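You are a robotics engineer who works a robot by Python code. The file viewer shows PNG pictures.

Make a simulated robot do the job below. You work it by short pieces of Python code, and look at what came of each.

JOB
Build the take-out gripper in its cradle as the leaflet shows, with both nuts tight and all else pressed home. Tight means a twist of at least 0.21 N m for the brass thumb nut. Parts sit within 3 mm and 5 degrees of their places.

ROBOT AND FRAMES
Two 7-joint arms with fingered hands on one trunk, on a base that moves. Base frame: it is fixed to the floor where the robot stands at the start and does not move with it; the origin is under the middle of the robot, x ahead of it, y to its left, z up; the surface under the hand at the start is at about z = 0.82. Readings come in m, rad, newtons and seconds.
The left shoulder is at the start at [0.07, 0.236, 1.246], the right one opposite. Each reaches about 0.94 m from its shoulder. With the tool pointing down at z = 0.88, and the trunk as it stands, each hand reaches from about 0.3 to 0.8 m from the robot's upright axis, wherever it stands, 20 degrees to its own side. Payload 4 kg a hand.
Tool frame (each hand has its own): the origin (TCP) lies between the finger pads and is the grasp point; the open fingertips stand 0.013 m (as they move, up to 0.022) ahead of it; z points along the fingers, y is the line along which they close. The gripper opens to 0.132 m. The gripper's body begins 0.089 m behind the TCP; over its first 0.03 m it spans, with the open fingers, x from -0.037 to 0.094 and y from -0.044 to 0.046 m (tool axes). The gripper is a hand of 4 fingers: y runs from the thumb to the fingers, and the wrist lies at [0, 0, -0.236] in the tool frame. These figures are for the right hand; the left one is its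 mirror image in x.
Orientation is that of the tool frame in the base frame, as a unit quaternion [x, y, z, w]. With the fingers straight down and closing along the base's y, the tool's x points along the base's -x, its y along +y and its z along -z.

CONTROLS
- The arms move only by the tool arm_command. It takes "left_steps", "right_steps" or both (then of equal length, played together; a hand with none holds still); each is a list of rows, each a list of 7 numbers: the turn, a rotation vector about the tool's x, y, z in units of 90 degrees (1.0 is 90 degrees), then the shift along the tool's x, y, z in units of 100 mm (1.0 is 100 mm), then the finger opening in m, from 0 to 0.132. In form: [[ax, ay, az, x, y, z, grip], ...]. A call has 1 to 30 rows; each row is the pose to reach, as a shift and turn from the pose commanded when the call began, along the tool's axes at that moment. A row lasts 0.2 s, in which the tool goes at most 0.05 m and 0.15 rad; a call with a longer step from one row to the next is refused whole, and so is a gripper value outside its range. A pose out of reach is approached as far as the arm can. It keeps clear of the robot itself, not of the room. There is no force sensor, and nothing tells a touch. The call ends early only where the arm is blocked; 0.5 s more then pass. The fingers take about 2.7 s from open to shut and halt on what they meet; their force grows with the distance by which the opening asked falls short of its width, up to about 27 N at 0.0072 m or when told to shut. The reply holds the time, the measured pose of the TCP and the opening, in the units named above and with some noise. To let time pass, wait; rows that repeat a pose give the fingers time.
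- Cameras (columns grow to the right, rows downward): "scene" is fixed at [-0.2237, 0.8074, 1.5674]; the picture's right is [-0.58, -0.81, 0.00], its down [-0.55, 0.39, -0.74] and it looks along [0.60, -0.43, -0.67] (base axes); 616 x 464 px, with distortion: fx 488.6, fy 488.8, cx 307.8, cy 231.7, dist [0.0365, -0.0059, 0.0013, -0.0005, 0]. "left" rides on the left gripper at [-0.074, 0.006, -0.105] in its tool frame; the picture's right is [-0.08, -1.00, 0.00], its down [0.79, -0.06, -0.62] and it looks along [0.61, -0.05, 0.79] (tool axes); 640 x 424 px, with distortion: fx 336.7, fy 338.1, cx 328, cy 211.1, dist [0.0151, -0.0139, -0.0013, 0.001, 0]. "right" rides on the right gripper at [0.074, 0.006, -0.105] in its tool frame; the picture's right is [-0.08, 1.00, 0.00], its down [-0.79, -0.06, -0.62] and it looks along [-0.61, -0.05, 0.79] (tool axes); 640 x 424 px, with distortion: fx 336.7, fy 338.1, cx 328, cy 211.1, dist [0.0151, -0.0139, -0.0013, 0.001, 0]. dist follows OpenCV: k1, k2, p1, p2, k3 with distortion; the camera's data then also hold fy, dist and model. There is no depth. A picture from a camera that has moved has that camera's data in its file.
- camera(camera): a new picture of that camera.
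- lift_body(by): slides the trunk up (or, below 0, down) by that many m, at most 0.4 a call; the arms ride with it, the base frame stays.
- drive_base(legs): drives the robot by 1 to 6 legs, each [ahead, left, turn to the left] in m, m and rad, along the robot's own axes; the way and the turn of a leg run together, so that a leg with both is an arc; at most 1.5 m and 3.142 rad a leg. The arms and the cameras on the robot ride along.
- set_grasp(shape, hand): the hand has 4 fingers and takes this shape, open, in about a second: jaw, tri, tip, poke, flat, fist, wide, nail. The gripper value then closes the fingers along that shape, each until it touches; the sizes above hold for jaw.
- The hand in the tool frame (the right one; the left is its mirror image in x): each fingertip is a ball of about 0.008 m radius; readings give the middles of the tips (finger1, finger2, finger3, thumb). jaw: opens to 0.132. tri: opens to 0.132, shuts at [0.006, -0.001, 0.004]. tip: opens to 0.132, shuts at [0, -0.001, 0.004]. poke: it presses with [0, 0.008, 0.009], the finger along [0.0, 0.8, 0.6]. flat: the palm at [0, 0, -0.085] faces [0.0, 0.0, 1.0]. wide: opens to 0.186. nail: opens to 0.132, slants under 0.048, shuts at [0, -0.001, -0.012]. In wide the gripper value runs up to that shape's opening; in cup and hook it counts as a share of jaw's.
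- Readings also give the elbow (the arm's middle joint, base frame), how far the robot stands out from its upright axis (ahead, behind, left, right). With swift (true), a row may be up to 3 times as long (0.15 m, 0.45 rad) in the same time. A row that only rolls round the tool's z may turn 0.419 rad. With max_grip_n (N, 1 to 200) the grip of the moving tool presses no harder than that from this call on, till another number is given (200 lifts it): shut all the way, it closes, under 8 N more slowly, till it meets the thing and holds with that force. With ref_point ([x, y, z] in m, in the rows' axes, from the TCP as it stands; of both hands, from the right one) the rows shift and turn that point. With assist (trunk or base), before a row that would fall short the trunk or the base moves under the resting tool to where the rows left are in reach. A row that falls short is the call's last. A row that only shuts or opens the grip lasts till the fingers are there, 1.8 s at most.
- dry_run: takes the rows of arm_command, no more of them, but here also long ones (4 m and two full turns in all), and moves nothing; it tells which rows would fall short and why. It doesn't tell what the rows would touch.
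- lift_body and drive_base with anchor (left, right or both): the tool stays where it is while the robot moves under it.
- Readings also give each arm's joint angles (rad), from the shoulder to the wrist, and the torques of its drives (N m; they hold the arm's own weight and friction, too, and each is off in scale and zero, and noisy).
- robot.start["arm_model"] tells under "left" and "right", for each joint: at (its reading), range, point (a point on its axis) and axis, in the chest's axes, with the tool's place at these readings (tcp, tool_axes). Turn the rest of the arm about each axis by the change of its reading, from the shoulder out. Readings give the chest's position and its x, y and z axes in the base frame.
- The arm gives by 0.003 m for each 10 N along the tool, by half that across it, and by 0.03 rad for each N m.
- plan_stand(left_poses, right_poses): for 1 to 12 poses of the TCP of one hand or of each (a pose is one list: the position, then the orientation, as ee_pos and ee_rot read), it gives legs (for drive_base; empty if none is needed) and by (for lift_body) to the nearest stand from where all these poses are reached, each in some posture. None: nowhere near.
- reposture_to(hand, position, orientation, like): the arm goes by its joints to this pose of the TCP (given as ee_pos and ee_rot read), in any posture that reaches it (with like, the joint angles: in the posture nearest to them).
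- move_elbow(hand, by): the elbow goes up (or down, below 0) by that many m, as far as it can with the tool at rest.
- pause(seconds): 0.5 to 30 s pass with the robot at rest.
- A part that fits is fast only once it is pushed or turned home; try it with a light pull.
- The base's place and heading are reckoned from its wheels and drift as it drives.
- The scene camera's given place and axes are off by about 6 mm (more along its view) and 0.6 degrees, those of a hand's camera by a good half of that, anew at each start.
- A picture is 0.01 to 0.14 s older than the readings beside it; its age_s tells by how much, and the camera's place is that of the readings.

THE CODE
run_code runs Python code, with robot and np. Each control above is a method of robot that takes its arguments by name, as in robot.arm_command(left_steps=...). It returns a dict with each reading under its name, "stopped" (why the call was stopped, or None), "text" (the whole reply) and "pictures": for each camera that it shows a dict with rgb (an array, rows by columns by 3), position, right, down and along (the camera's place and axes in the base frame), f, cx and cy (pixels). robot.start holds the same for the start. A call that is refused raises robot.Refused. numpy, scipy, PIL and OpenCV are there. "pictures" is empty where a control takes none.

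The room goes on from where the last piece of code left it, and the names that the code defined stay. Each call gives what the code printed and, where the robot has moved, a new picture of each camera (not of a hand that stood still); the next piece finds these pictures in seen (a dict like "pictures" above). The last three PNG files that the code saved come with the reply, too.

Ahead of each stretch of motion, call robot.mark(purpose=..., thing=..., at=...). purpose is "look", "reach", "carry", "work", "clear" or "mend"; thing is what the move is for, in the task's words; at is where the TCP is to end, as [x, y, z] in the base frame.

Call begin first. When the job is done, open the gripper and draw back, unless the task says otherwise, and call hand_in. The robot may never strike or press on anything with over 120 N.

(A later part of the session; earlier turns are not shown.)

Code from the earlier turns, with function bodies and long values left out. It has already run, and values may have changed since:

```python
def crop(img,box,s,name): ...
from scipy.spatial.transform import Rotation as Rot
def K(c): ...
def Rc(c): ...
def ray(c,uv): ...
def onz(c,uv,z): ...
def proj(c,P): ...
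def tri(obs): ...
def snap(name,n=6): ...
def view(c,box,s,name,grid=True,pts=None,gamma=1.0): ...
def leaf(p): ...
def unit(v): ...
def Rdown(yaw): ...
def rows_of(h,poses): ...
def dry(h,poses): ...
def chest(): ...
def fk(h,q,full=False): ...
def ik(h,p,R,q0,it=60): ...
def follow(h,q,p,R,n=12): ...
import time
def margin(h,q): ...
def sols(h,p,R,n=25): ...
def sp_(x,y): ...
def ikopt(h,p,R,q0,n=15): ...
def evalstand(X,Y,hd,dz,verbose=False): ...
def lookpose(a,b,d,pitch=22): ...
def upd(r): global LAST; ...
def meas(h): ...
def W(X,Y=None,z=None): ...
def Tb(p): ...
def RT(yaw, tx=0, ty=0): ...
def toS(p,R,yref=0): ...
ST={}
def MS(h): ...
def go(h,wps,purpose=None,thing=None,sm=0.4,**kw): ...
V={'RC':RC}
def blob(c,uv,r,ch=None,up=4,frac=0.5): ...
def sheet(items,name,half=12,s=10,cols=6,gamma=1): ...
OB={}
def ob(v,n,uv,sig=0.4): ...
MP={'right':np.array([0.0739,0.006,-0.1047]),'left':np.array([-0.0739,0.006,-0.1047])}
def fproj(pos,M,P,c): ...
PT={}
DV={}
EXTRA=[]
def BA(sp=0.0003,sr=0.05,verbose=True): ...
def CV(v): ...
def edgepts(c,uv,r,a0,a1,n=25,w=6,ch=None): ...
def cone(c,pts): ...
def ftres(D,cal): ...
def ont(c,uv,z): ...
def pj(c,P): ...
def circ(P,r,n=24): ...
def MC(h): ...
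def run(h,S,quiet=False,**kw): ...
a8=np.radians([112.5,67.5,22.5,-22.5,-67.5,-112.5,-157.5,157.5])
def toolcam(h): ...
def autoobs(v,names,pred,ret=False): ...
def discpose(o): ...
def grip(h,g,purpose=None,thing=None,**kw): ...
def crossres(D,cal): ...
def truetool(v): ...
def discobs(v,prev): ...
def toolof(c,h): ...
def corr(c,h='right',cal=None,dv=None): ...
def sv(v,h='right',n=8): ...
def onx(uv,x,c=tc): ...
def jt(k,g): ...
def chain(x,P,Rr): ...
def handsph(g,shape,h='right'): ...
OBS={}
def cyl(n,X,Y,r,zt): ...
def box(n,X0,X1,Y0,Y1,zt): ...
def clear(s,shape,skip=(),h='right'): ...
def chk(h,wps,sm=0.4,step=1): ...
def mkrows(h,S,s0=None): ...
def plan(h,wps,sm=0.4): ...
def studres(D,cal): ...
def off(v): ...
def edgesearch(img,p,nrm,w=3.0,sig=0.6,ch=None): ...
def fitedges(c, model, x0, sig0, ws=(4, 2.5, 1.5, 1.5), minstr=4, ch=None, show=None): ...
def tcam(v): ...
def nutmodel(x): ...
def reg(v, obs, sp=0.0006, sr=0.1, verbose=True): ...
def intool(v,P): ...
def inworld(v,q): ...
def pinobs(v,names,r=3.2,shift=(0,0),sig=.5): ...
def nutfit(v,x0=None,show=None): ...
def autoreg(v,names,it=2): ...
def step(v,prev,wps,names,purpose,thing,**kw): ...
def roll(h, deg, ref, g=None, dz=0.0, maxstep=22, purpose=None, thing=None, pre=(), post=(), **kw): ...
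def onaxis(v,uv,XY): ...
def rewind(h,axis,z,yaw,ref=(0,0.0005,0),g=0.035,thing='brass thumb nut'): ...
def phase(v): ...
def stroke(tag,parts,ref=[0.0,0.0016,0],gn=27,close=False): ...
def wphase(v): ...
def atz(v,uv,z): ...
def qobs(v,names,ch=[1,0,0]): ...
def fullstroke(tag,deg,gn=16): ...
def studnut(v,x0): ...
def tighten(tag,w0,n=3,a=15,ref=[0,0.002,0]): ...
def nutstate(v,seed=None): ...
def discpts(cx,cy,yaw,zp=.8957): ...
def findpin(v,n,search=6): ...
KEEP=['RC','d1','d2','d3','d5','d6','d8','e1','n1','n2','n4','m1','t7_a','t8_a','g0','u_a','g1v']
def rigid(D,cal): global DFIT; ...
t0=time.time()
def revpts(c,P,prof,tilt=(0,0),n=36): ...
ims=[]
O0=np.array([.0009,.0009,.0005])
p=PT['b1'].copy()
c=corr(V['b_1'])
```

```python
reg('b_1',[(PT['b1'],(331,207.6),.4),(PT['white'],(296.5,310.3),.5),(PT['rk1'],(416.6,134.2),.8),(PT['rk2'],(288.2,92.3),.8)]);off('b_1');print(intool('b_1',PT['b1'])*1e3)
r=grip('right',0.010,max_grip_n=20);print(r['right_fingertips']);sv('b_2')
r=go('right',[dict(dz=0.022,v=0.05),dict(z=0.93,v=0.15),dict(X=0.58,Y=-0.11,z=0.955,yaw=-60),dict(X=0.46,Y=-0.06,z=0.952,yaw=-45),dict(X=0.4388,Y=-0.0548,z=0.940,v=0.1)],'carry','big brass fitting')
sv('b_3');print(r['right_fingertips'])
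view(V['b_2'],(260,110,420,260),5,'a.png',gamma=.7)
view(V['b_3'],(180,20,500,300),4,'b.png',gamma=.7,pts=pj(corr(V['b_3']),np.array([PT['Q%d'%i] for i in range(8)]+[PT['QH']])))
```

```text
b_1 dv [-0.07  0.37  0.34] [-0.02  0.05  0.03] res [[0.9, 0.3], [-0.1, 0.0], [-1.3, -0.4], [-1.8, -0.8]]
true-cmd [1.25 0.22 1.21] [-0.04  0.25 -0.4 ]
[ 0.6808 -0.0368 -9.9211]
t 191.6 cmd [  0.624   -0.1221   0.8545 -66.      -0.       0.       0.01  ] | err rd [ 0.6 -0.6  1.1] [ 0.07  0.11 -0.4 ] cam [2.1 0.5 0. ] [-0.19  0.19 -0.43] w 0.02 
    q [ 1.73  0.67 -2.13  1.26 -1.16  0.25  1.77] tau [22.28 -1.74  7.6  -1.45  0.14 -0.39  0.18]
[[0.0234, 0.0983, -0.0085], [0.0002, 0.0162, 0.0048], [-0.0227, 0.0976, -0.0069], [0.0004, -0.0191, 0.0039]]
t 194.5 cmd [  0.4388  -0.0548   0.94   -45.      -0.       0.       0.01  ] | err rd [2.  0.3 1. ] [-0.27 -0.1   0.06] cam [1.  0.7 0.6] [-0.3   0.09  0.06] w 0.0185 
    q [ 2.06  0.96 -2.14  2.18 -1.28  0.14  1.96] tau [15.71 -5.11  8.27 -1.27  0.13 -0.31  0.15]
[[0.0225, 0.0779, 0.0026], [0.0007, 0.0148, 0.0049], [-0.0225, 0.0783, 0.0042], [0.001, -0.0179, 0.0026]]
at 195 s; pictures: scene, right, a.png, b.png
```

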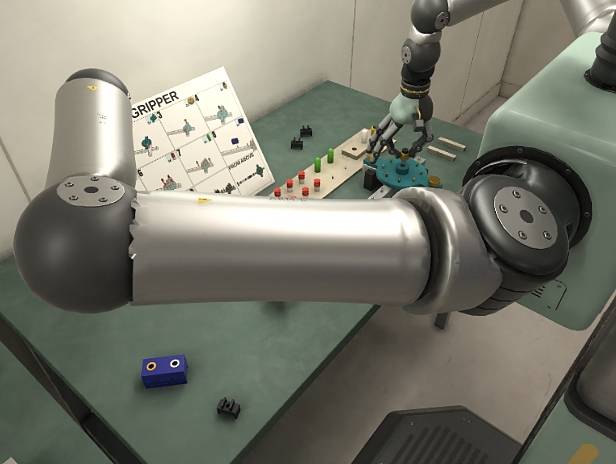

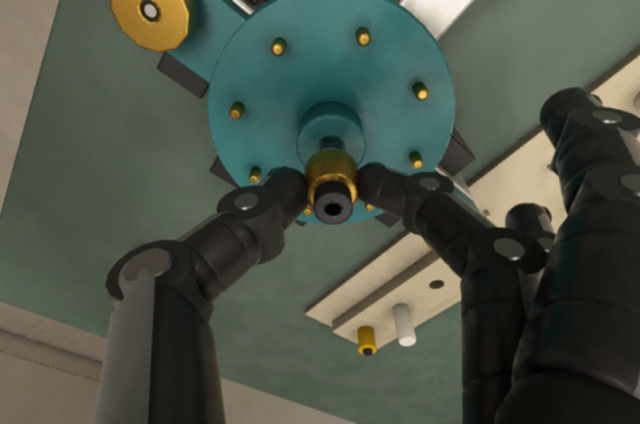

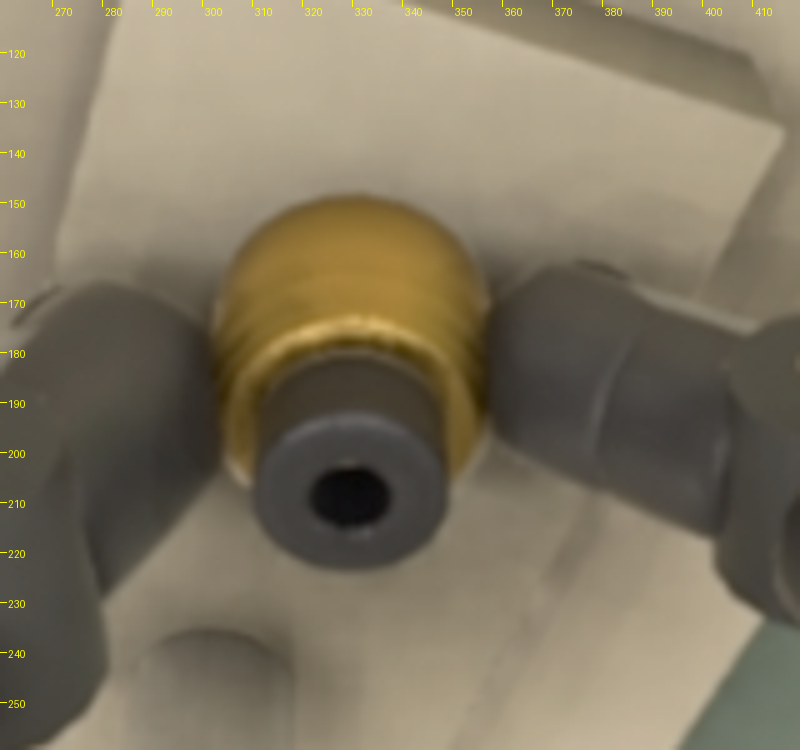

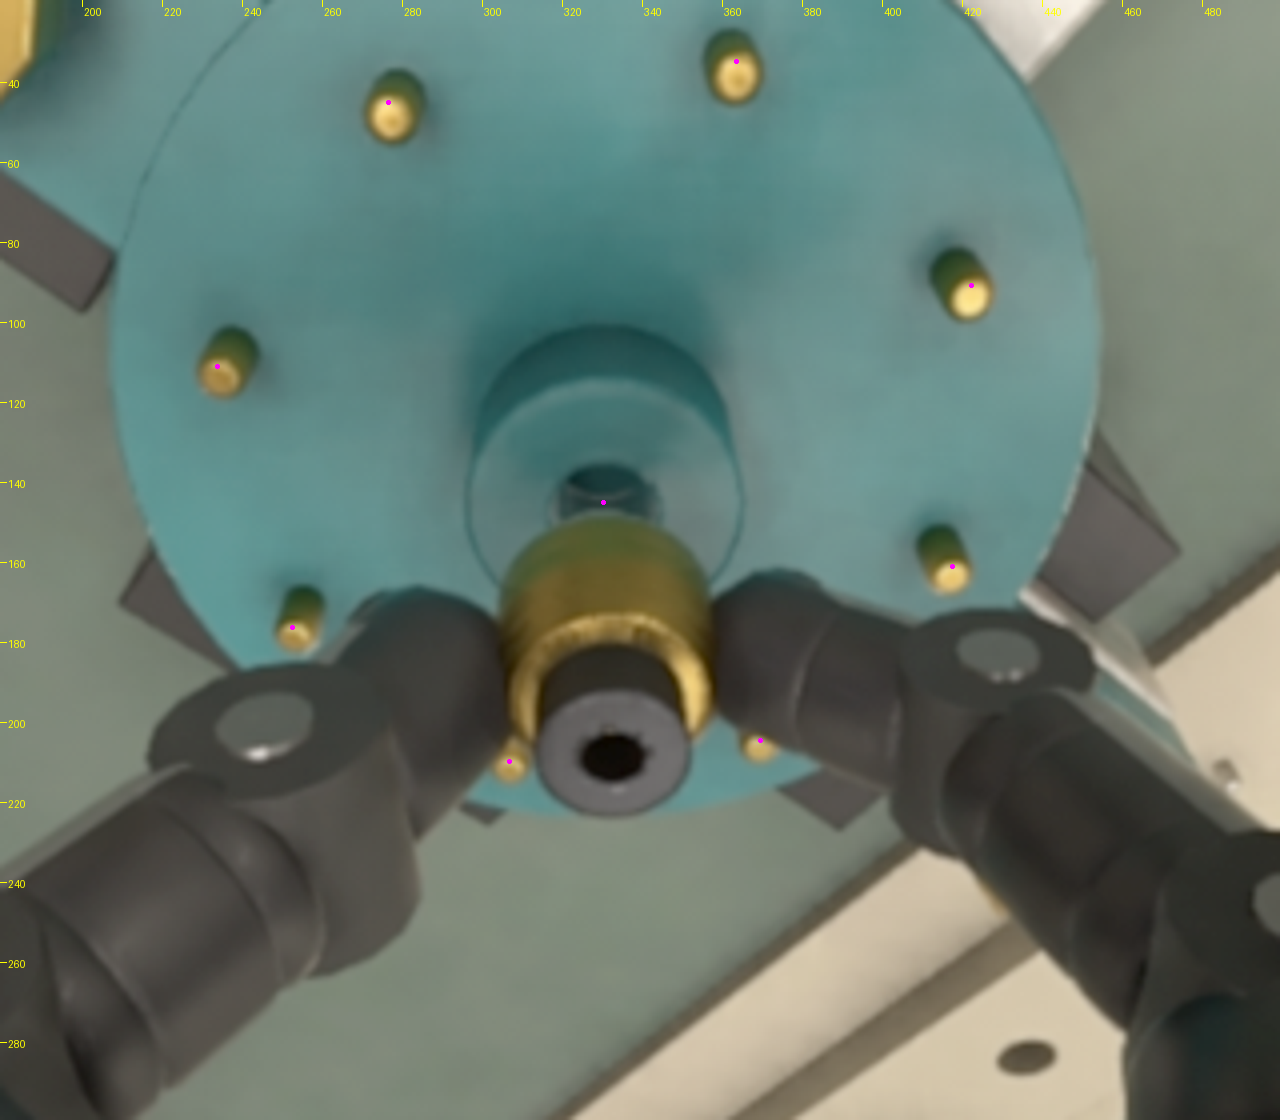

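```python
def revmodel(arcs,sides,h='right'):
    # x: axis point (3), tilt (2), then one radius per arc/side.  arcs: (d,a0,a1); sides: (d0,d1); d along the axis from the point, down +
    sg=1 if h=='right' else -1
    def m(x):
        R=Rot.from_rotvec([x[3],x[4],0]);P=[];T=[];k=5
        for d,a0,a1 in arcs:
            for a in np.radians(np.linspace(a0,a1,max(5,int((a1-a0)/12)))): P.append([sg*x[k]*np.cos(a),x[k]*np.sin(a),d]);T.append([-sg*np.sin(a),np.cos(a),0])
            k+=1
        for d0,d1 in sides:
            a0=np.arctan2(MP[h][1]-.002-x[1],abs(MP[h][0]))
            for s in(-1,1):
                a=a0+s*np.arccos(x[k]/.073)
                for d in np.linspace(d0,d1,5): P.append([sg*x[k]*np.cos(a),x[k]*np.sin(a),d]);T.append([0,0,1])
            k+=1
        return R.apply(P)+x[:3],R.apply(T)
    return m
def partfit(v,mod,x0,sig,show=None,ws=(5,3,1.5,1.2),ch=None):
    x,sd,e,ok=fitedges(tcam(v),mod,x0,sig,ws=ws,show=show,minstr=2.5,ch=ch)
    print(v,'part mm',(x[:3]*1e3).round(2),'tilt',np.degrees(x[3:5]).round(1),'r',(x[5:]*1e3).round(2),'sd',(sd[:3]*1e3).round(2),np.degrees(sd[3:5]).round(1),'e',round(e,2),round(ok,2));return x
def axpt(x,d): return x[:3]+Rot.from_rotvec([x[3],x[4],0]).apply([0,0,d])
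def pinreg(v,names,search=7,prior=None):
    DV[v]=np.zeros(6) if prior is None else prior
    for k in range(2):
        obs=[]
        for n in names:
            try: obs.append((PT[n],findpin(v,n,search if k==0 else 3),.5))
            except Exception as e: print('no',n)
        reg(v,obs,sp=.0008,verbose=k==1)
    return off(v)
top=intool('b_1',PT['b1']);dT=top[2]-.004
mb=revmodel([(dT,100,260),(dT+.0245,-70,70)],[(dT+.017,dT+.022)])
xb1=partfit('b_1',mb,[top[0],top[1],.004,0,0,.0068,.0098,.0102],[.001,.001,1e-5,.004,.004,.0005,.0005,.0005],show='a.png')
xb3=partfit('b_3',mb,xb1,[.0005,.002,.001,.08,.08,1e-6,1e-6,1e-6],show='b.png')
o=pinreg('b_3',['Q0','Q1','Q5','Q6','Q7','Q2'])
for L in [0,.010]:
    tip=inworld('b_3',axpt(xb3,dT+.0245+L));print(tip,(PT['QH']-tip)*1e3)
```

```text
b_1 part mm [ 0.48 -0.32  4.  ] tilt [ 0.1 -0.1] r [ 6.8  10.55 10.91] sd [0.15 0.04 0.01] [0.2 0.2] e 0.21 1.0
b_3 part mm [ 0.07 -0.16  4.06] tilt [1.8 1. ] r [ 6.8  10.55 10.91] sd [0.45 0.06 0.69] [0.3 1.2] e 0.29 0.97
b_3 dv [-1.12  0.63 -0.12] [-0.01  0.02 -0.01] res [[0.0, 0.0], [0.0, -0.1], [-1.0, 0.0], [0.0, 0.2], [0.3, 0.1], [0.1, -0.3]]
true-cmd [0.59 1.43 0.69] [-0.29 -0.03  0.05]
[ 0.4388 -0.0535  0.9261] [  0.824   -0.3894 -21.4256]
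[ 0.4385 -0.0536  0.9161] [  1.1774  -0.2984 -11.4322]
at 195 s; pictures: a.png, b.png
```

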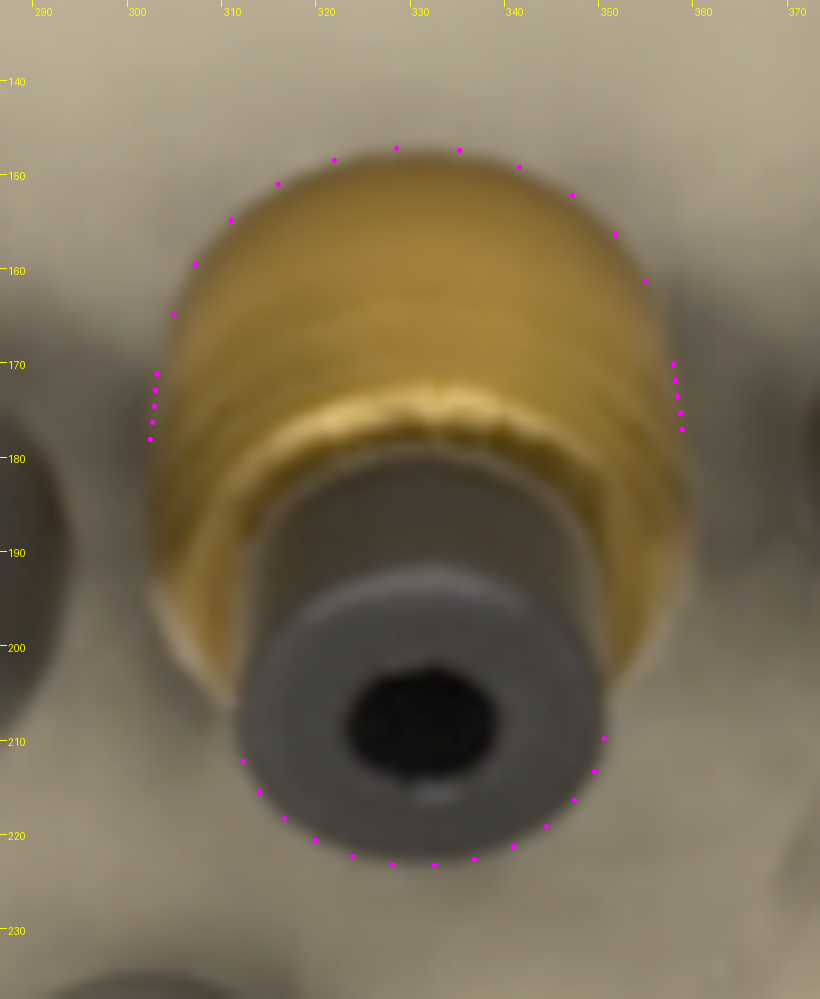

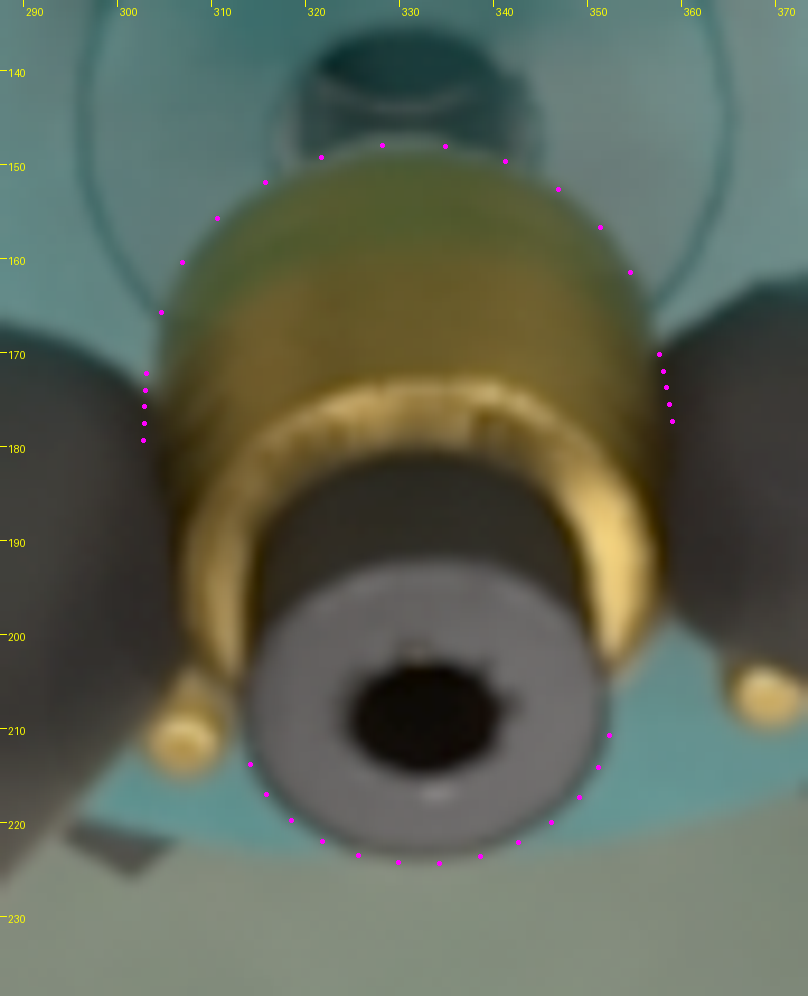

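```python
def align(v,x,d,target,k=0.8):
    # returns command changes that stand the part upright with its axis point d over target (same height)
    p,R=truetool(v);ax=R.apply(Rot.from_rotvec([x[3],x[4],0]).apply([0,0,1]));rv=np.cross(ax,[0,0,-1])*k
    R2=Rot.from_rotvec(rv)*R;q=axpt(x,d);tip=Tb(p+R.apply(q));p2=W(target[0],target[1],tip[2])-R2.apply(q)
    y=V[v]['cmd'][3];dd=toS(p2,R2,y)-toS(p,R,y);print('tip',tip.round(4),'miss',((np.array(target)-tip)*1e3).round(2),'delta',(dd[:3]*1e3).round(2),dd[3:].round(2))
    return dict(dX=dd[0],dY=dd[1],dtx=dd[4],dty=dd[5]),tip[2]+dd[2]*0-target[2]
d,hgt=align('b_3',xb3,dT+.0335,PT['QH'])
r=go('right',[dict(d,dz=-0.008,v=0.04),dict(dz=-0.009,v=0.02)],'carry','big brass fitting')
sv('b_4');x=partfit('b_4',mb,xb3,[.0005,.002,.001,.08,.08,1e-6,1e-6,1e-6]);o=pinreg('b_4',['Q0','Q1','Q5','Q6','Q7'])
print((PT['QH']-inworld('b_4',axpt(x,dT+.0245)))*1e3)
```

```text
tip [ 0.4385 -0.0536  0.9171] miss [  1.14  -0.31 -12.43] delta [ 0.47 -0.48  0.02] [0.   1.62 0.42]
t 196.1 cmd [  0.4393  -0.0553   0.923  -45.       1.6197   0.417    0.01  ] | err rd [0.3 0.1 5.7] [-0.16  0.34 -0.23] cam [-1.1  1.7  5.5] [-0.21  0.17 -0.11] w 0.0186 
    q [ 2.04  0.97 -2.14  2.19 -1.26  0.07  1.96] tau [12.24 -3.95  5.43 -0.56  0.17 -0.79  0.11]
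b_4 part mm [-1.55 -0.38  5.91] tilt [1.7 2. ] r [ 6.8  10.55 10.91] sd [0.68 0.07 1.06] [0.4 1.7] e 0.33 0.97
b_4 dv [0.46 0.78 0.99] [-0.05 -0.01 -0.01] res [[0.1, -0.3], [-0.2, -0.3], [-2.2, 4.0], [0.6, -0.1], [0.6, -0.0]]
true-cmd [0.26 1.52 6.61] [-0.2   0.26 -0.22]
[-0.7468  1.098  -8.5198]
at 196 s; pictures: scene, right
```

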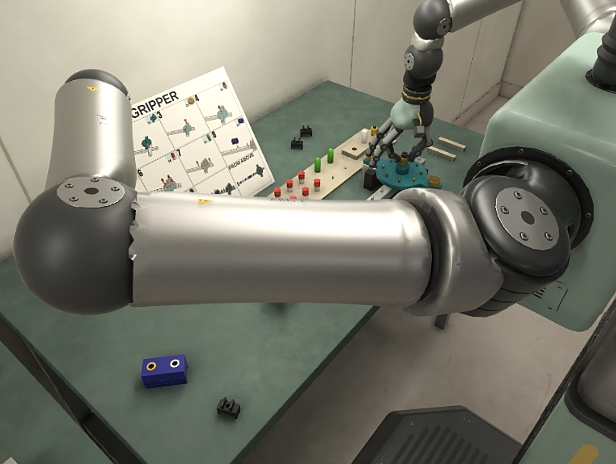

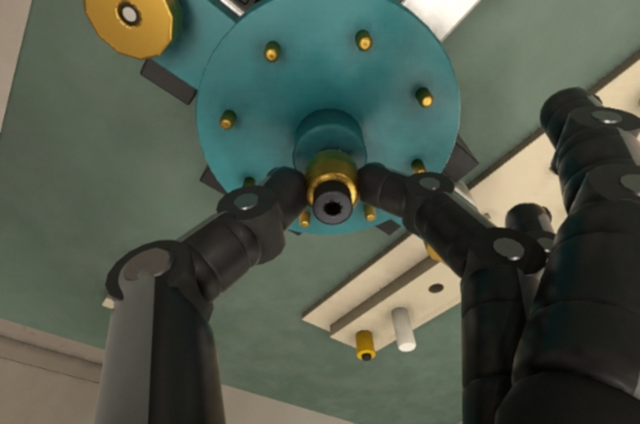

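```python
o=pinreg('b_4',['Q0','Q1','Q6','Q7','Q3','Q4'])
for v in ['b_1','b_2','b_3','b_4']: print(v,blob(V[v],(332,208),7.5))
print(intool('b_4',PT['QH'])*1e3,axpt(xb3,dT+.0335)*1e3)
c=CV('b_4');view(V['b_4'],(270,95,395,240),8,'a.png',gamma=.6,pts=np.r_[pj(c,circ(PT['QH'],.016,24)),pj(c,circ(PT['QH'],.006,16))])
S=snap('scene',20);view(S,(380,135,430,190),16,'b.png',gamma=.7)
```

```text
b_4 dv [0.59 0.74 0.47] [-0.02 -0.02 -0.01] res [[0.1, -0.3], [-0.0, -0.2], [0.1, 0.1], [0.3, 0.0], [-0.4, 0.2], [0.1, 0.3]]
true-cmd [0.39 1.45 6.09] [-0.2   0.27 -0.19]
b_1 [331.324 208.366]
b_2 [329.5883 208.9411]
b_3 [332.6586 208.8044]
b_4 [332.1031 207.9686]
[ 0.4346 -0.6944 24.4511] [ 0.4136 -0.7834 23.6292]
at 196 s; pictures: a.png, b.png
```

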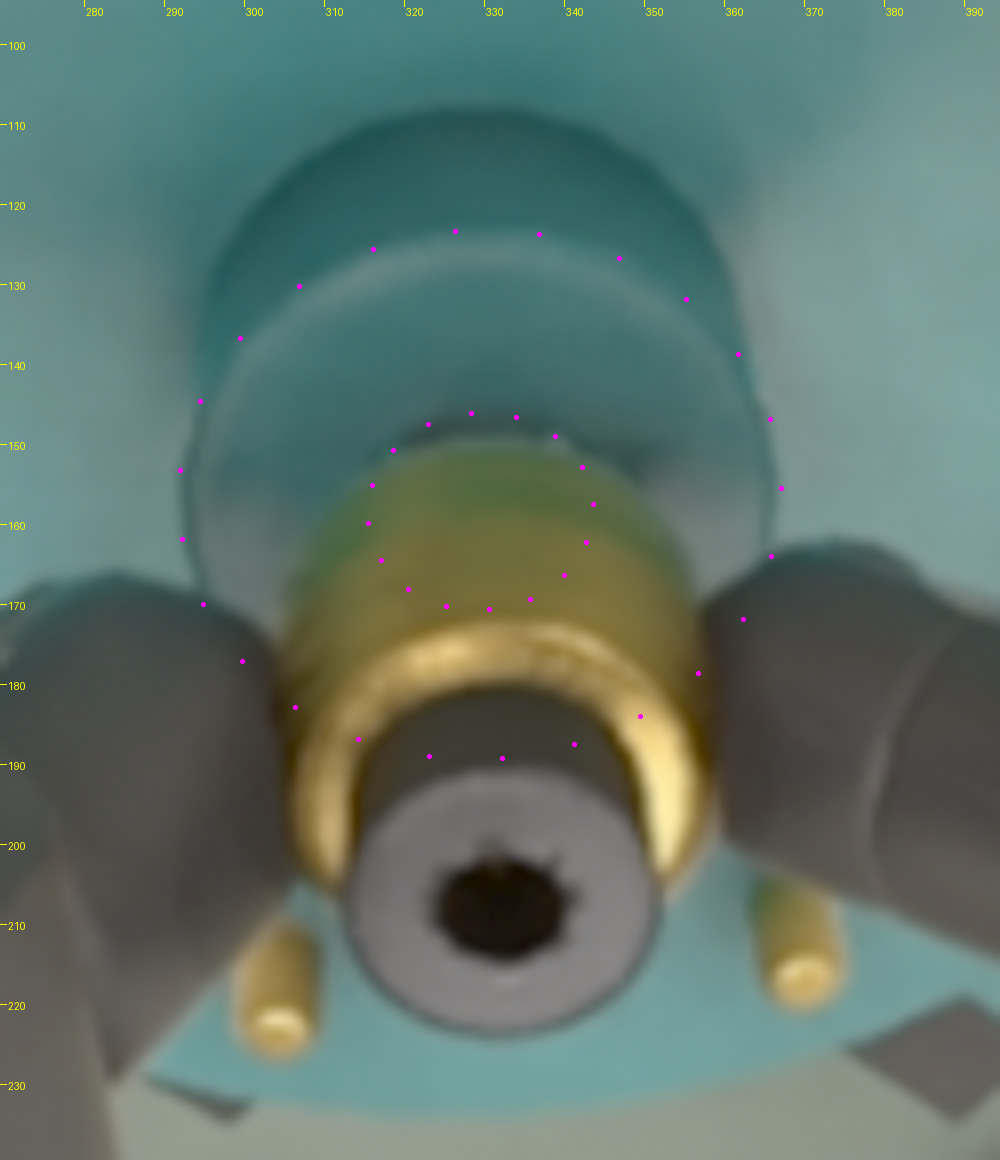

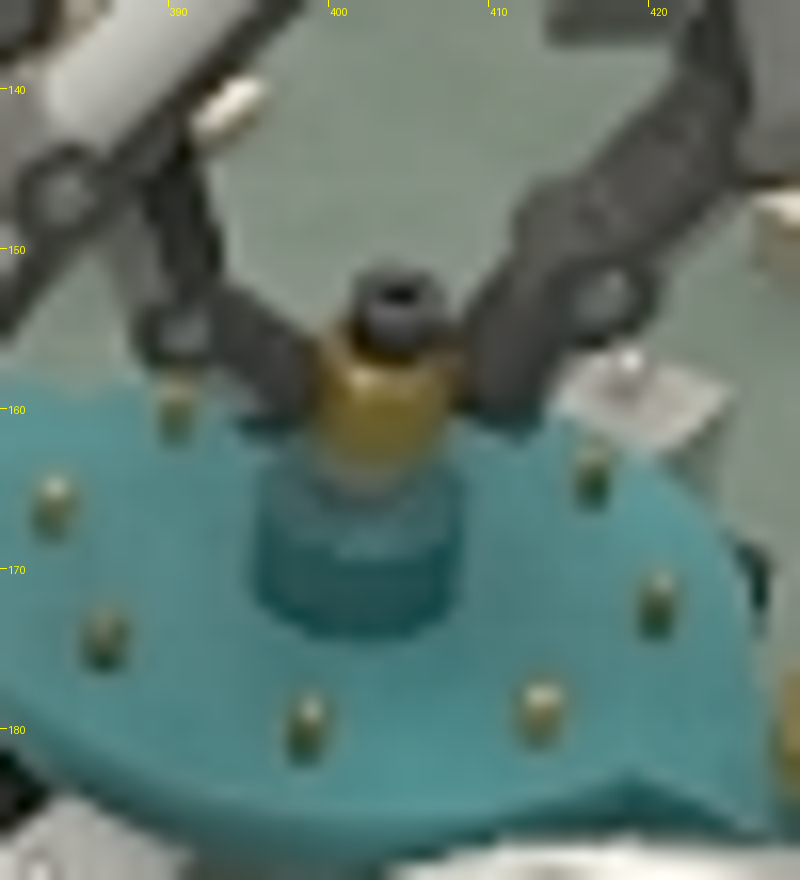

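```python
def tvec(h,x,y):
    v=Tb(RT(*ST[h][3:6]).apply([x,y,0]));return dict(dX=v[0],dY=v[1])
r=go('right',[dict(dz=0.0042,v=0.02),dict(tvec('right',0.0012,0),v=0.003)],'mend','big brass fitting')
sv('b_5');o=pinreg('b_5',['Q0','Q1','Q6','Q7','Q3','Q4']);print(intool('b_5',PT['QH'])*1e3,blob(V['b_5'],(332,208),7.5))
c=CV('b_5');view(V['b_5'],(270,95,395,240),8,'a.png',gamma=.6,pts=np.r_[pj(c,circ(PT['QH'],.016,24)),pj(c,circ(PT['QH'],.006,16))])
```

```text
t 197.3 cmd [  0.4384  -0.0544   0.9272 -45.       1.6197   0.417    0.01  ] | err rd [ 1.6 -0.1  3.6] [-0.38  0.19 -0.27] cam [0.5 0.7 2.1] [-0.19  0.21 -0.24] w 0.0185 
    q [ 2.04  0.97 -2.14  2.19 -1.26  0.08  1.96] tau [14.05 -4.59  7.66  0.48  0.16 -0.43  0.2 ]
b_5 dv [-0.03  0.55 -0.25] [-0.02 -0.    0.02] res [[-0.1, -0.3], [-0.0, -0.2], [0.2, 0.3], [0.2, 0.0], [-0.4, -0.0], [0.1, 0.3]]
true-cmd [1.15 0.85 2.61] [-0.26  0.2  -0.28]
[ 0.2172 -0.7819 25.1661] [332.204  207.4911]
at 197 s; pictures: scene, a.png
```

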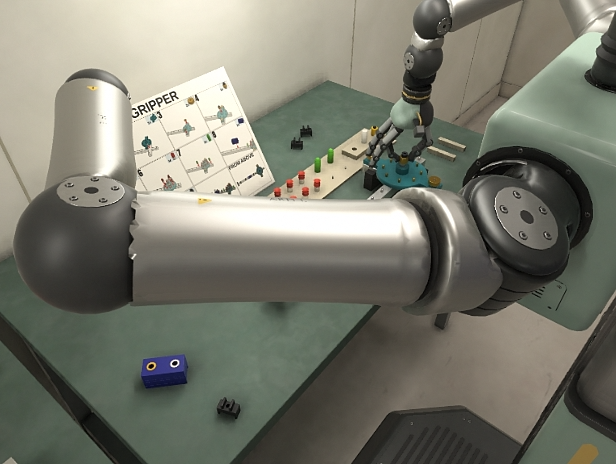

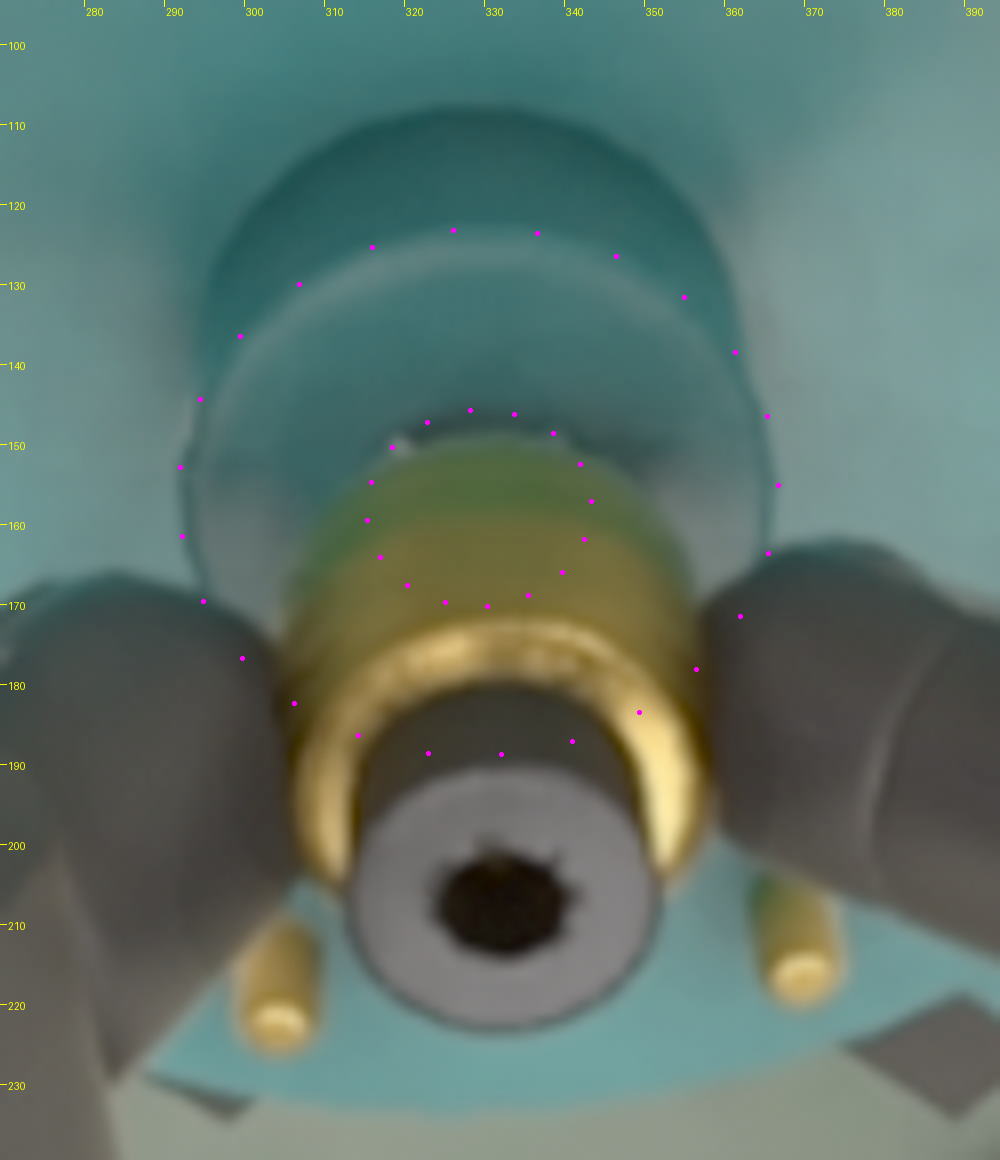

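```python
r=go('right',[dict(dz=0.0032,v=0.02)],'mend','big brass fitting')
sv('b_6');o=pinreg('b_6',['Q0','Q1','Q6','Q7','Q3','Q4']);print(intool('b_6',PT['QH'])*1e3,blob(V['b_6'],(332,208),7.5))
c=CV('b_6');view(V['b_6'],(270,95,395,240),8,'a.png',gamma=.6,pts=np.r_[pj(c,circ(PT['QH'],.016,24)),pj(c,circ(PT['QH'],.006,16))])
S=snap('scene',20);view(S,(380,135,430,190),16,'b.png',gamma=.7)
```

```text
t 198.2 cmd [  0.4384  -0.0544   0.9304 -45.       1.6197   0.417    0.01  ] | err rd [-0.1 -0.4  1.1] [-0.38  0.19 -0.27] cam [1.3 0.5 0.8] [-0.26  0.14 -0.12] w 0.0185 
    q [ 2.04  0.97 -2.14  2.2  -1.26  0.08  1.96] tau [16.45 -4.05  8.21 -0.52 -0.03 -0.29  0.14]
b_6 dv [ 0.16  0.69 -0.25] [-0.02 -0.    0.03] res [[-0.0, -0.1], [-0.1, -0.3], [0.2, 0.3], [0.2, -0.0], [-0.3, -0.1], [0.1, 0.4]]
true-cmd [0.97 0.68 0.71] [-0.29  0.16 -0.22]
[ 0.2027 -0.5658 26.4777] [332.7141 208.4863]
at 198 s; pictures: scene, a.png, b.png
```

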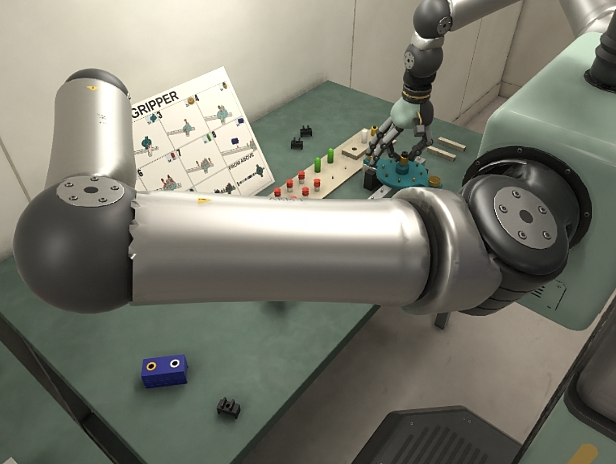

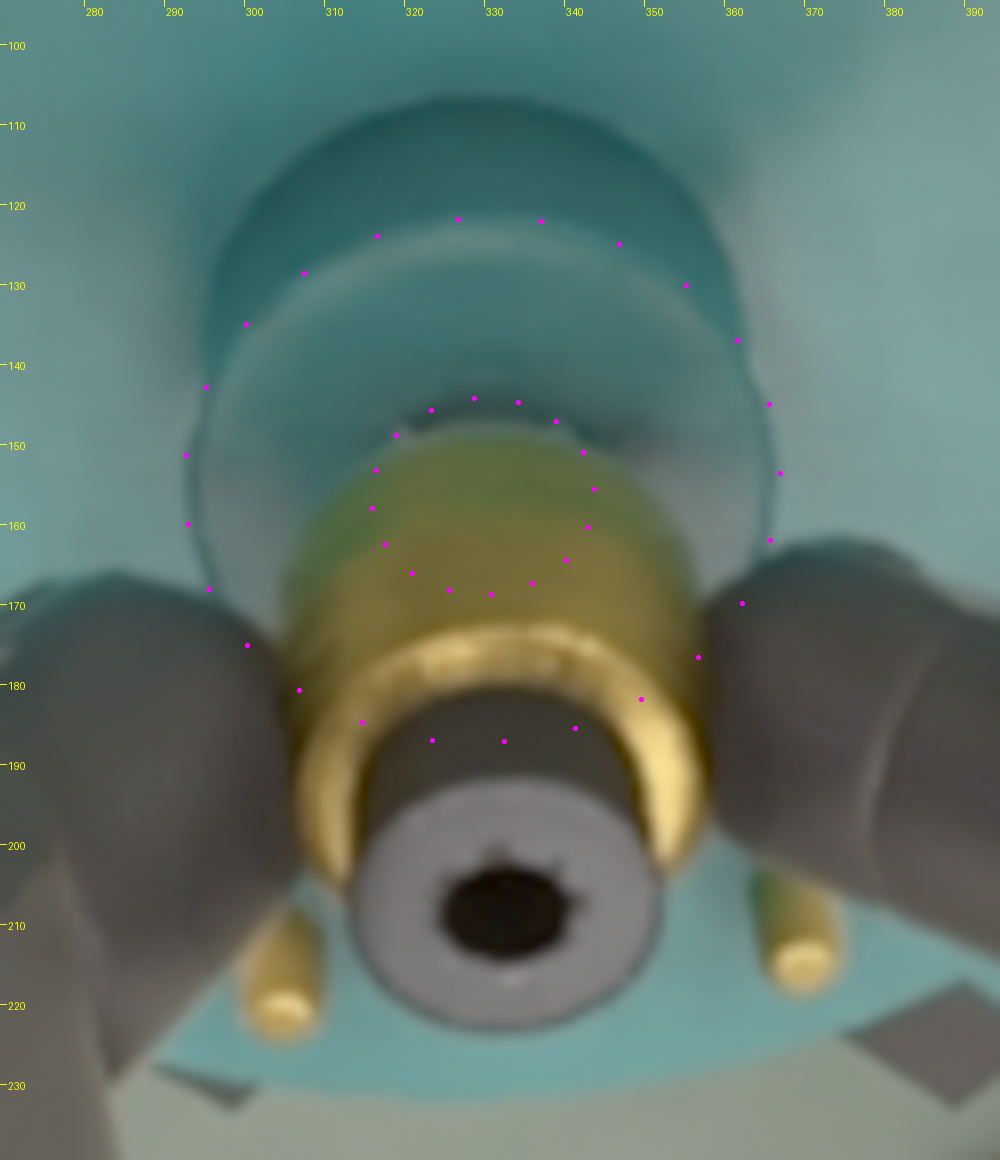

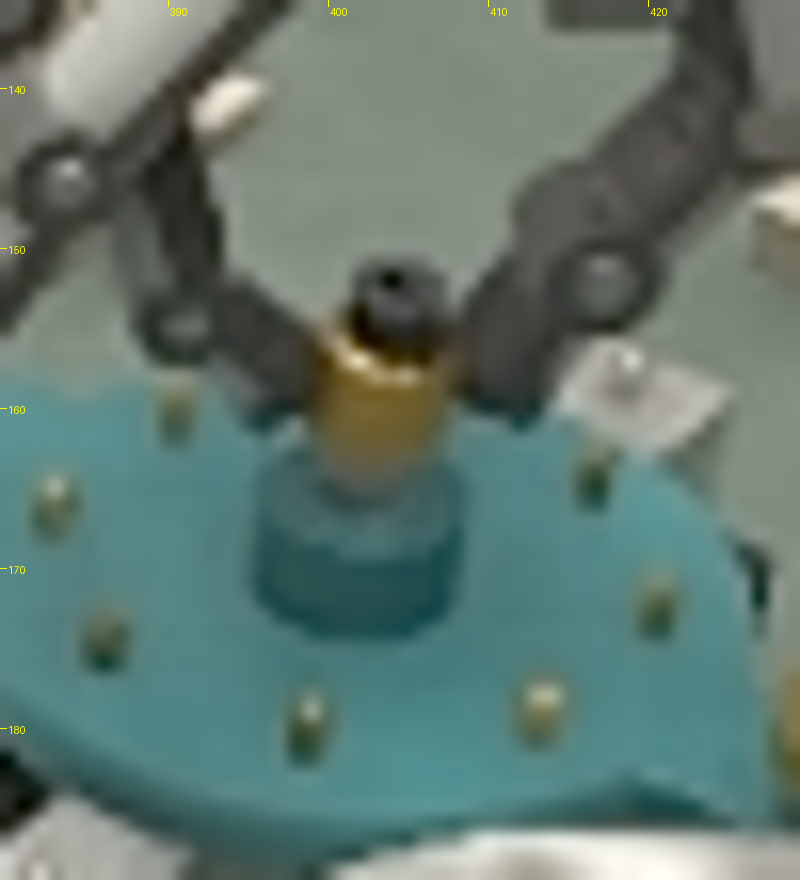

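```python
r=go('right',[dict(tvec('right',0.0005,0),v=0.004),dict(dz=-0.0055,v=0.012)],'mend','big brass fitting')
sv('b_7');o=pinreg('b_7',['Q0','Q1','Q6','Q7','Q3','Q4']);print(intool('b_7',PT['QH'])*1e3,blob(V['b_7'],(332,208),7.5))
c=CV('b_7');view(V['b_7'],(270,95,395,240),6,'a.png',gamma=.6,pts=np.r_[pj(c,circ(PT['QH'],.016,24)),pj(c,circ(PT['QH'],.006,16))])
```

```text
t 199.4 cmd [  0.4381  -0.0541   0.9249 -45.       1.6197   0.417    0.01  ] | err rd [ 0.1  0.3 -0.1] [-0.38  0.19 -0.27] cam [ 1.2  0.2 -0.3] [-0.23  0.21 -0.23] w 0.0185 
    q [ 2.03  0.97 -2.14  2.2  -1.26  0.07  1.96] tau [15.62 -5.06  8.26  0.    0.13 -0.31  0.19]
b_7 dv [0.18 0.33 0.88] [-0.03 -0.    0.03] res [[-0.1, -0.3], [0.1, -0.4], [-0.1, 0.1], [0.3, 0.3], [-0.3, 0.0], [0.0, 0.4]]
true-cmd [0.93 0.51 0.68] [-0.27  0.19 -0.28]
[-0.2866 -0.278  20.9558] [332.6002 208.2389]
at 199 s; pictures: scene, right, a.png
```

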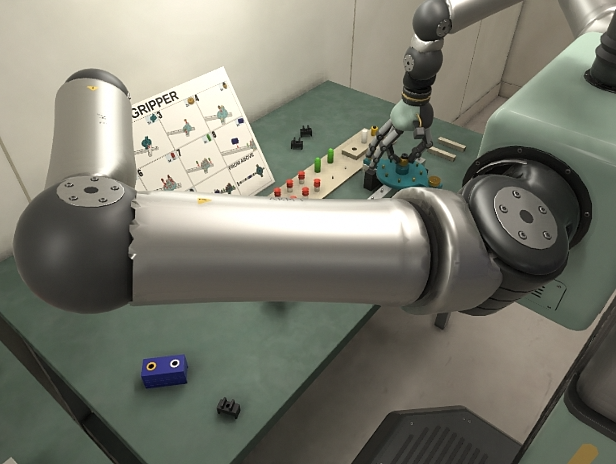

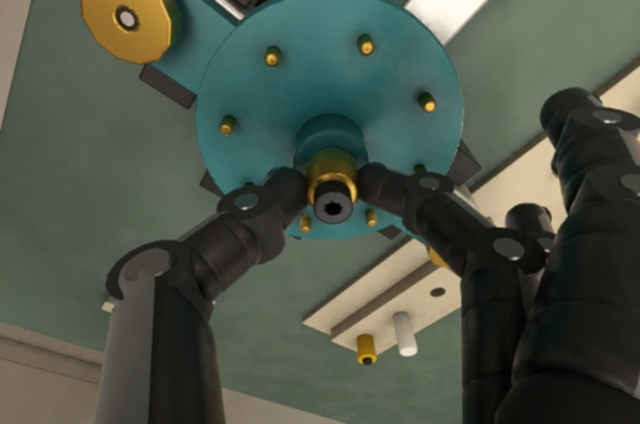

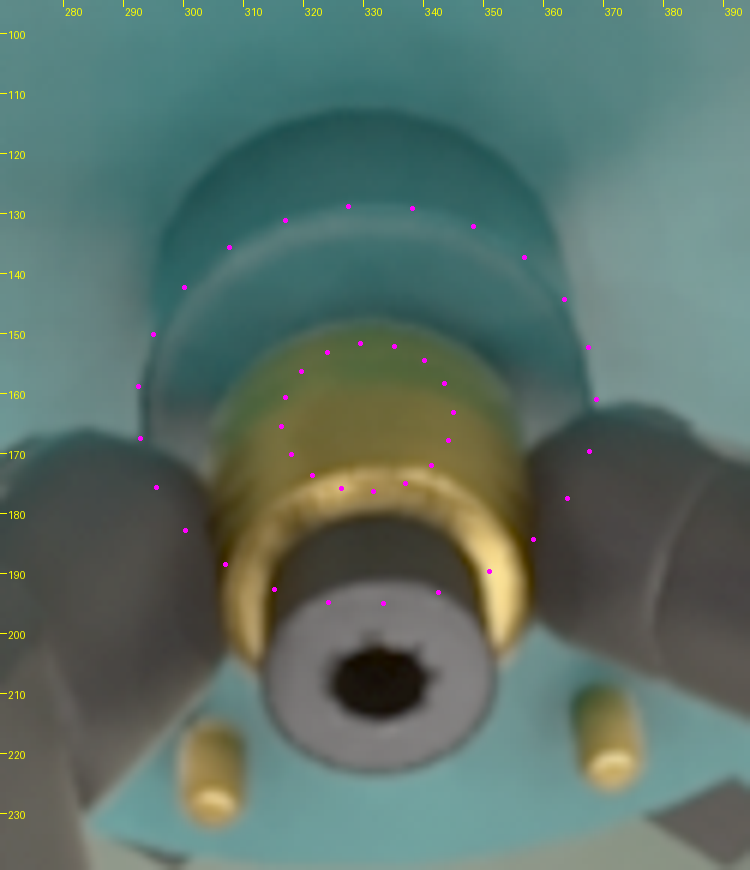

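```python
r=go('right',[dict(dz=-0.0113,v=0.015)],'work','big brass fitting')
sv('b_8');o=pinreg('b_8',['Q0','Q1','Q6','Q7','Q3','Q4']);print(intool('b_8',PT['QH'])*1e3,blob(V['b_8'],(332,208),7.5))
uv=blob(V['b_8'],(332,208),7.5);print('top z',onaxis('b_8',uv,PT['QH']),'ref on rack',onaxis('b_1',blob(V['b_1'],(332,208),7.5),PT['b1']))
c=CV('b_8');view(V['b_8'],(270,95,395,240),6,'a.png',gamma=.6,pts=np.r_[pj(c,circ(PT['QH'],.016,24)),pj(c,circ(PT['QH'],.0105,16))])
```

```text
t 200.7 cmd [  0.4381  -0.0541   0.9136 -45.       1.6197   0.417    0.01  ] | err rd [ 0.3 -0.   3.9] [-0.16  0.24 -0.17] cam [0.9 0.3 5.1] [-0.15  0.35 -0.23] w 0.0184 
    q [ 2.02  0.96 -2.17  2.19 -1.23  0.04  1.96] tau [11.74 -4.43  6.14  0.95  0.81  0.13  0.13]
b_8 dv [0.67 0.56 0.07] [-0.04 -0.02  0.01] res [[-0.1, -0.2], [-0.2, -0.3], [0.1, 0.2], [0.4, -0.1], [-0.7, 0.1], [0.5, 0.5]]
true-cmd [1.38 0.49 4.59] [-0.14  0.31 -0.24]
[-0.0947 -0.4309 13.5564] [332.688 211.481]
top z (np.float64(0.9285140007795872), np.float64(4.5505680415844895e-05)) ref on rack (np.float64(0.8658915042744528), np.float64(0.00020028127471421485))
at 201 s; pictures: scene, right, a.png
```

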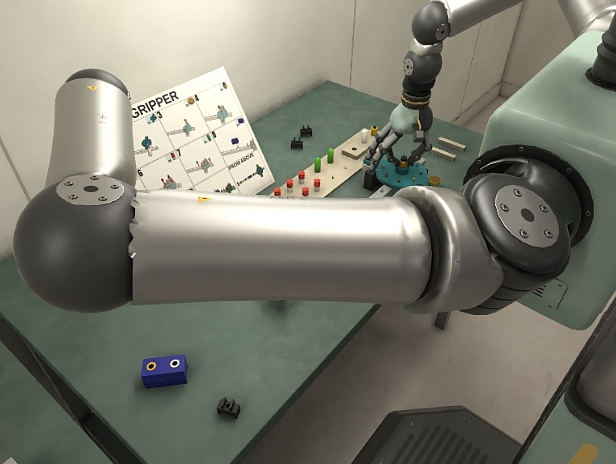

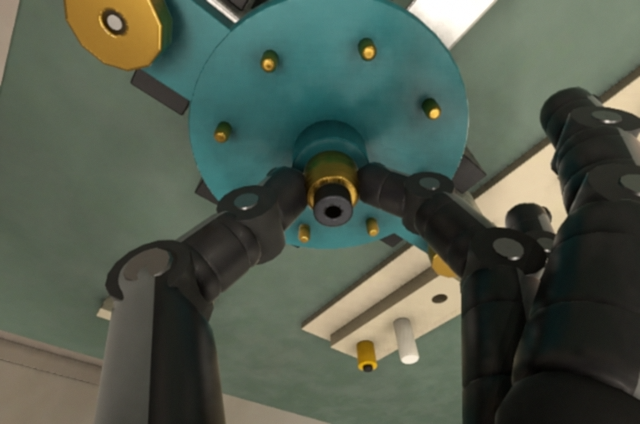

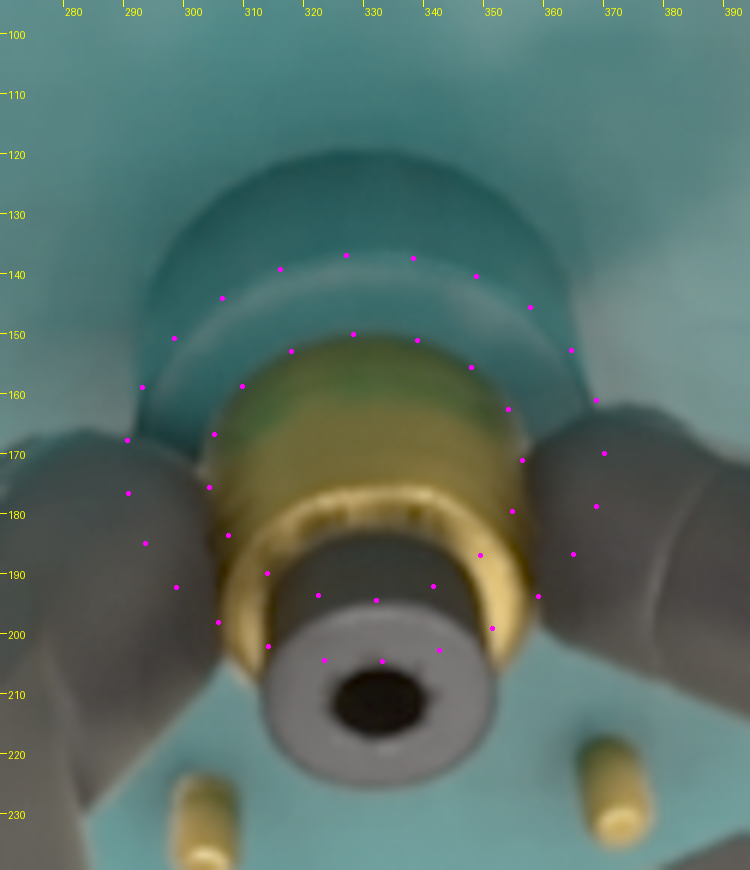

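```python
r=go('right',[dict(dz=0.0068,v=0.015)],'work','big brass fitting')
sv('b_9');o=pinreg('b_9',['Q0','Q1','Q6','Q7','Q3','Q4']);print(intool('b_9',PT['QH'])*1e3)
uv=blob(V['b_9'],(332,208),7.5);print(uv,'top z',onaxis('b_9',uv,PT['QH']))
c=CV('b_9');view(V['b_9'],(270,95,395,240),6,'a.png',gamma=.6,pts=np.r_[pj(c,circ(PT['QH'],.016,24)),pj(c,circ(PT['QH'],.0105,16))])
```

```text
t 201.9 cmd [  0.4381  -0.0541   0.9204 -45.       1.6197   0.417    0.01  ] | err rd [ 1.  -0.8 -0.9] [-0.27  0.09 -0.22] cam [ 0.9  0.6 -1.6] [-0.21  0.02 -0.05] w 0.018 
    q [ 2.02  0.97 -2.17  2.19 -1.24  0.05  1.96] tau [16.81 -3.91  9.18  0.52  0.02 -0.09  0.27]
b_9 dv [ 0.45  0.5  -0.03] [-0.02 -0.01  0.01] res [[-0.1, -0.3], [-0.0, -0.2], [0.0, 0.1], [0.3, 0.2], [-0.4, 0.1], [0.2, 0.3]]
true-cmd [ 1.5   0.25 -1.26] [-0.23  0.06 -0.15]
[ 0.122  -0.337  14.5093]
[332.6218 209.1153] top z (np.float64(0.9285417525437825), np.float64(8.258800833502767e-05))
at 202 s; pictures: scene, a.png
```

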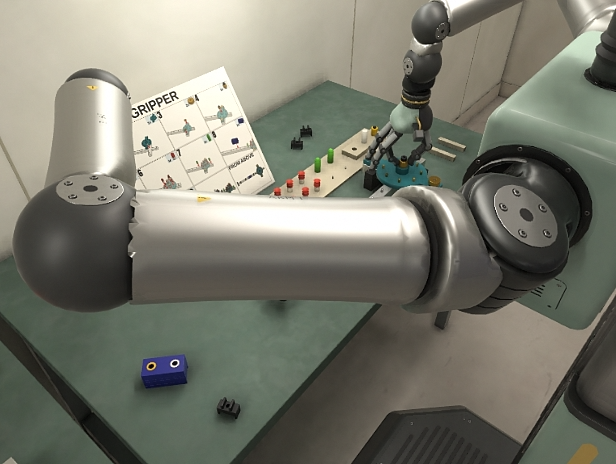

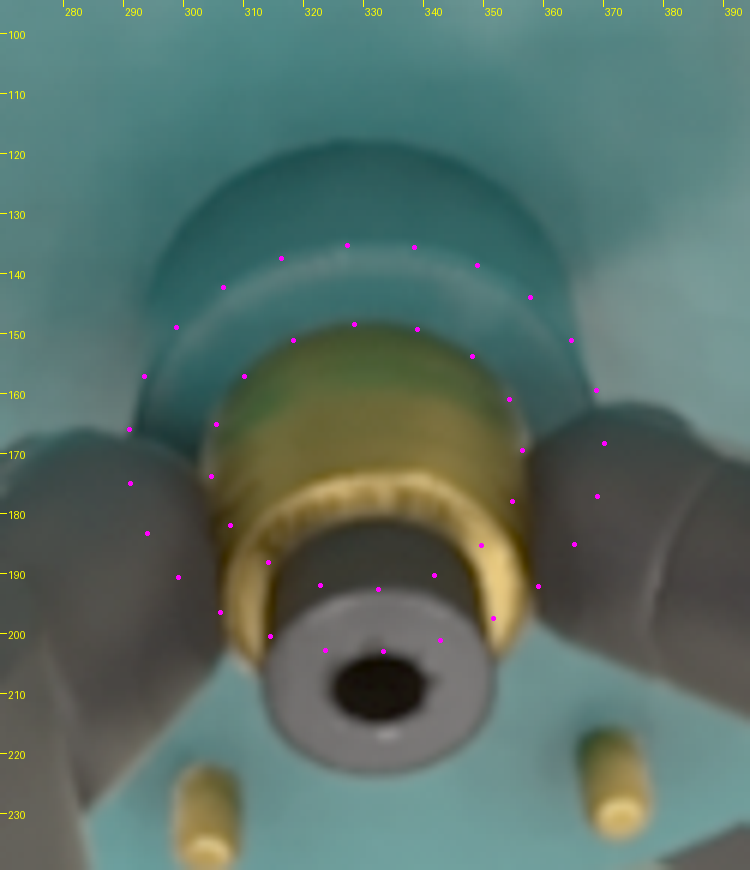

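```python
prof=[(0,.0088),(-.0055,.005),(-.009,.008),(-.015,.008),(-.0195,.0065),(-.0305,.0068)]
its=[]
for v,n in [('n2','cup7'),('n2','cup3'),('m1','cup7')]:
    c=CV(v);d=unit((Tb(c['position'])-PT[n])*[1,1,0]);s=np.array([-d[1],d[0],0])
    its.append((v,V[v],np.r_[[pj(c,PT[n]-[0,0,.015])],pj(c,np.array([PT[n]+[0,0,dz]+k*s*r_ for dz,r_ in prof for k in(-1,1)]))]))
sheet(its,'a.png',half=38,s=7,gamma=.7)
print(ont(CV('RC'),[(320.7,154.3),(520,141.5)],.821))
```

```text
[[0.706  0.1106 0.821 ]
 [0.7057 0.375  0.821 ]]
at 202 s; pictures: a.png
```

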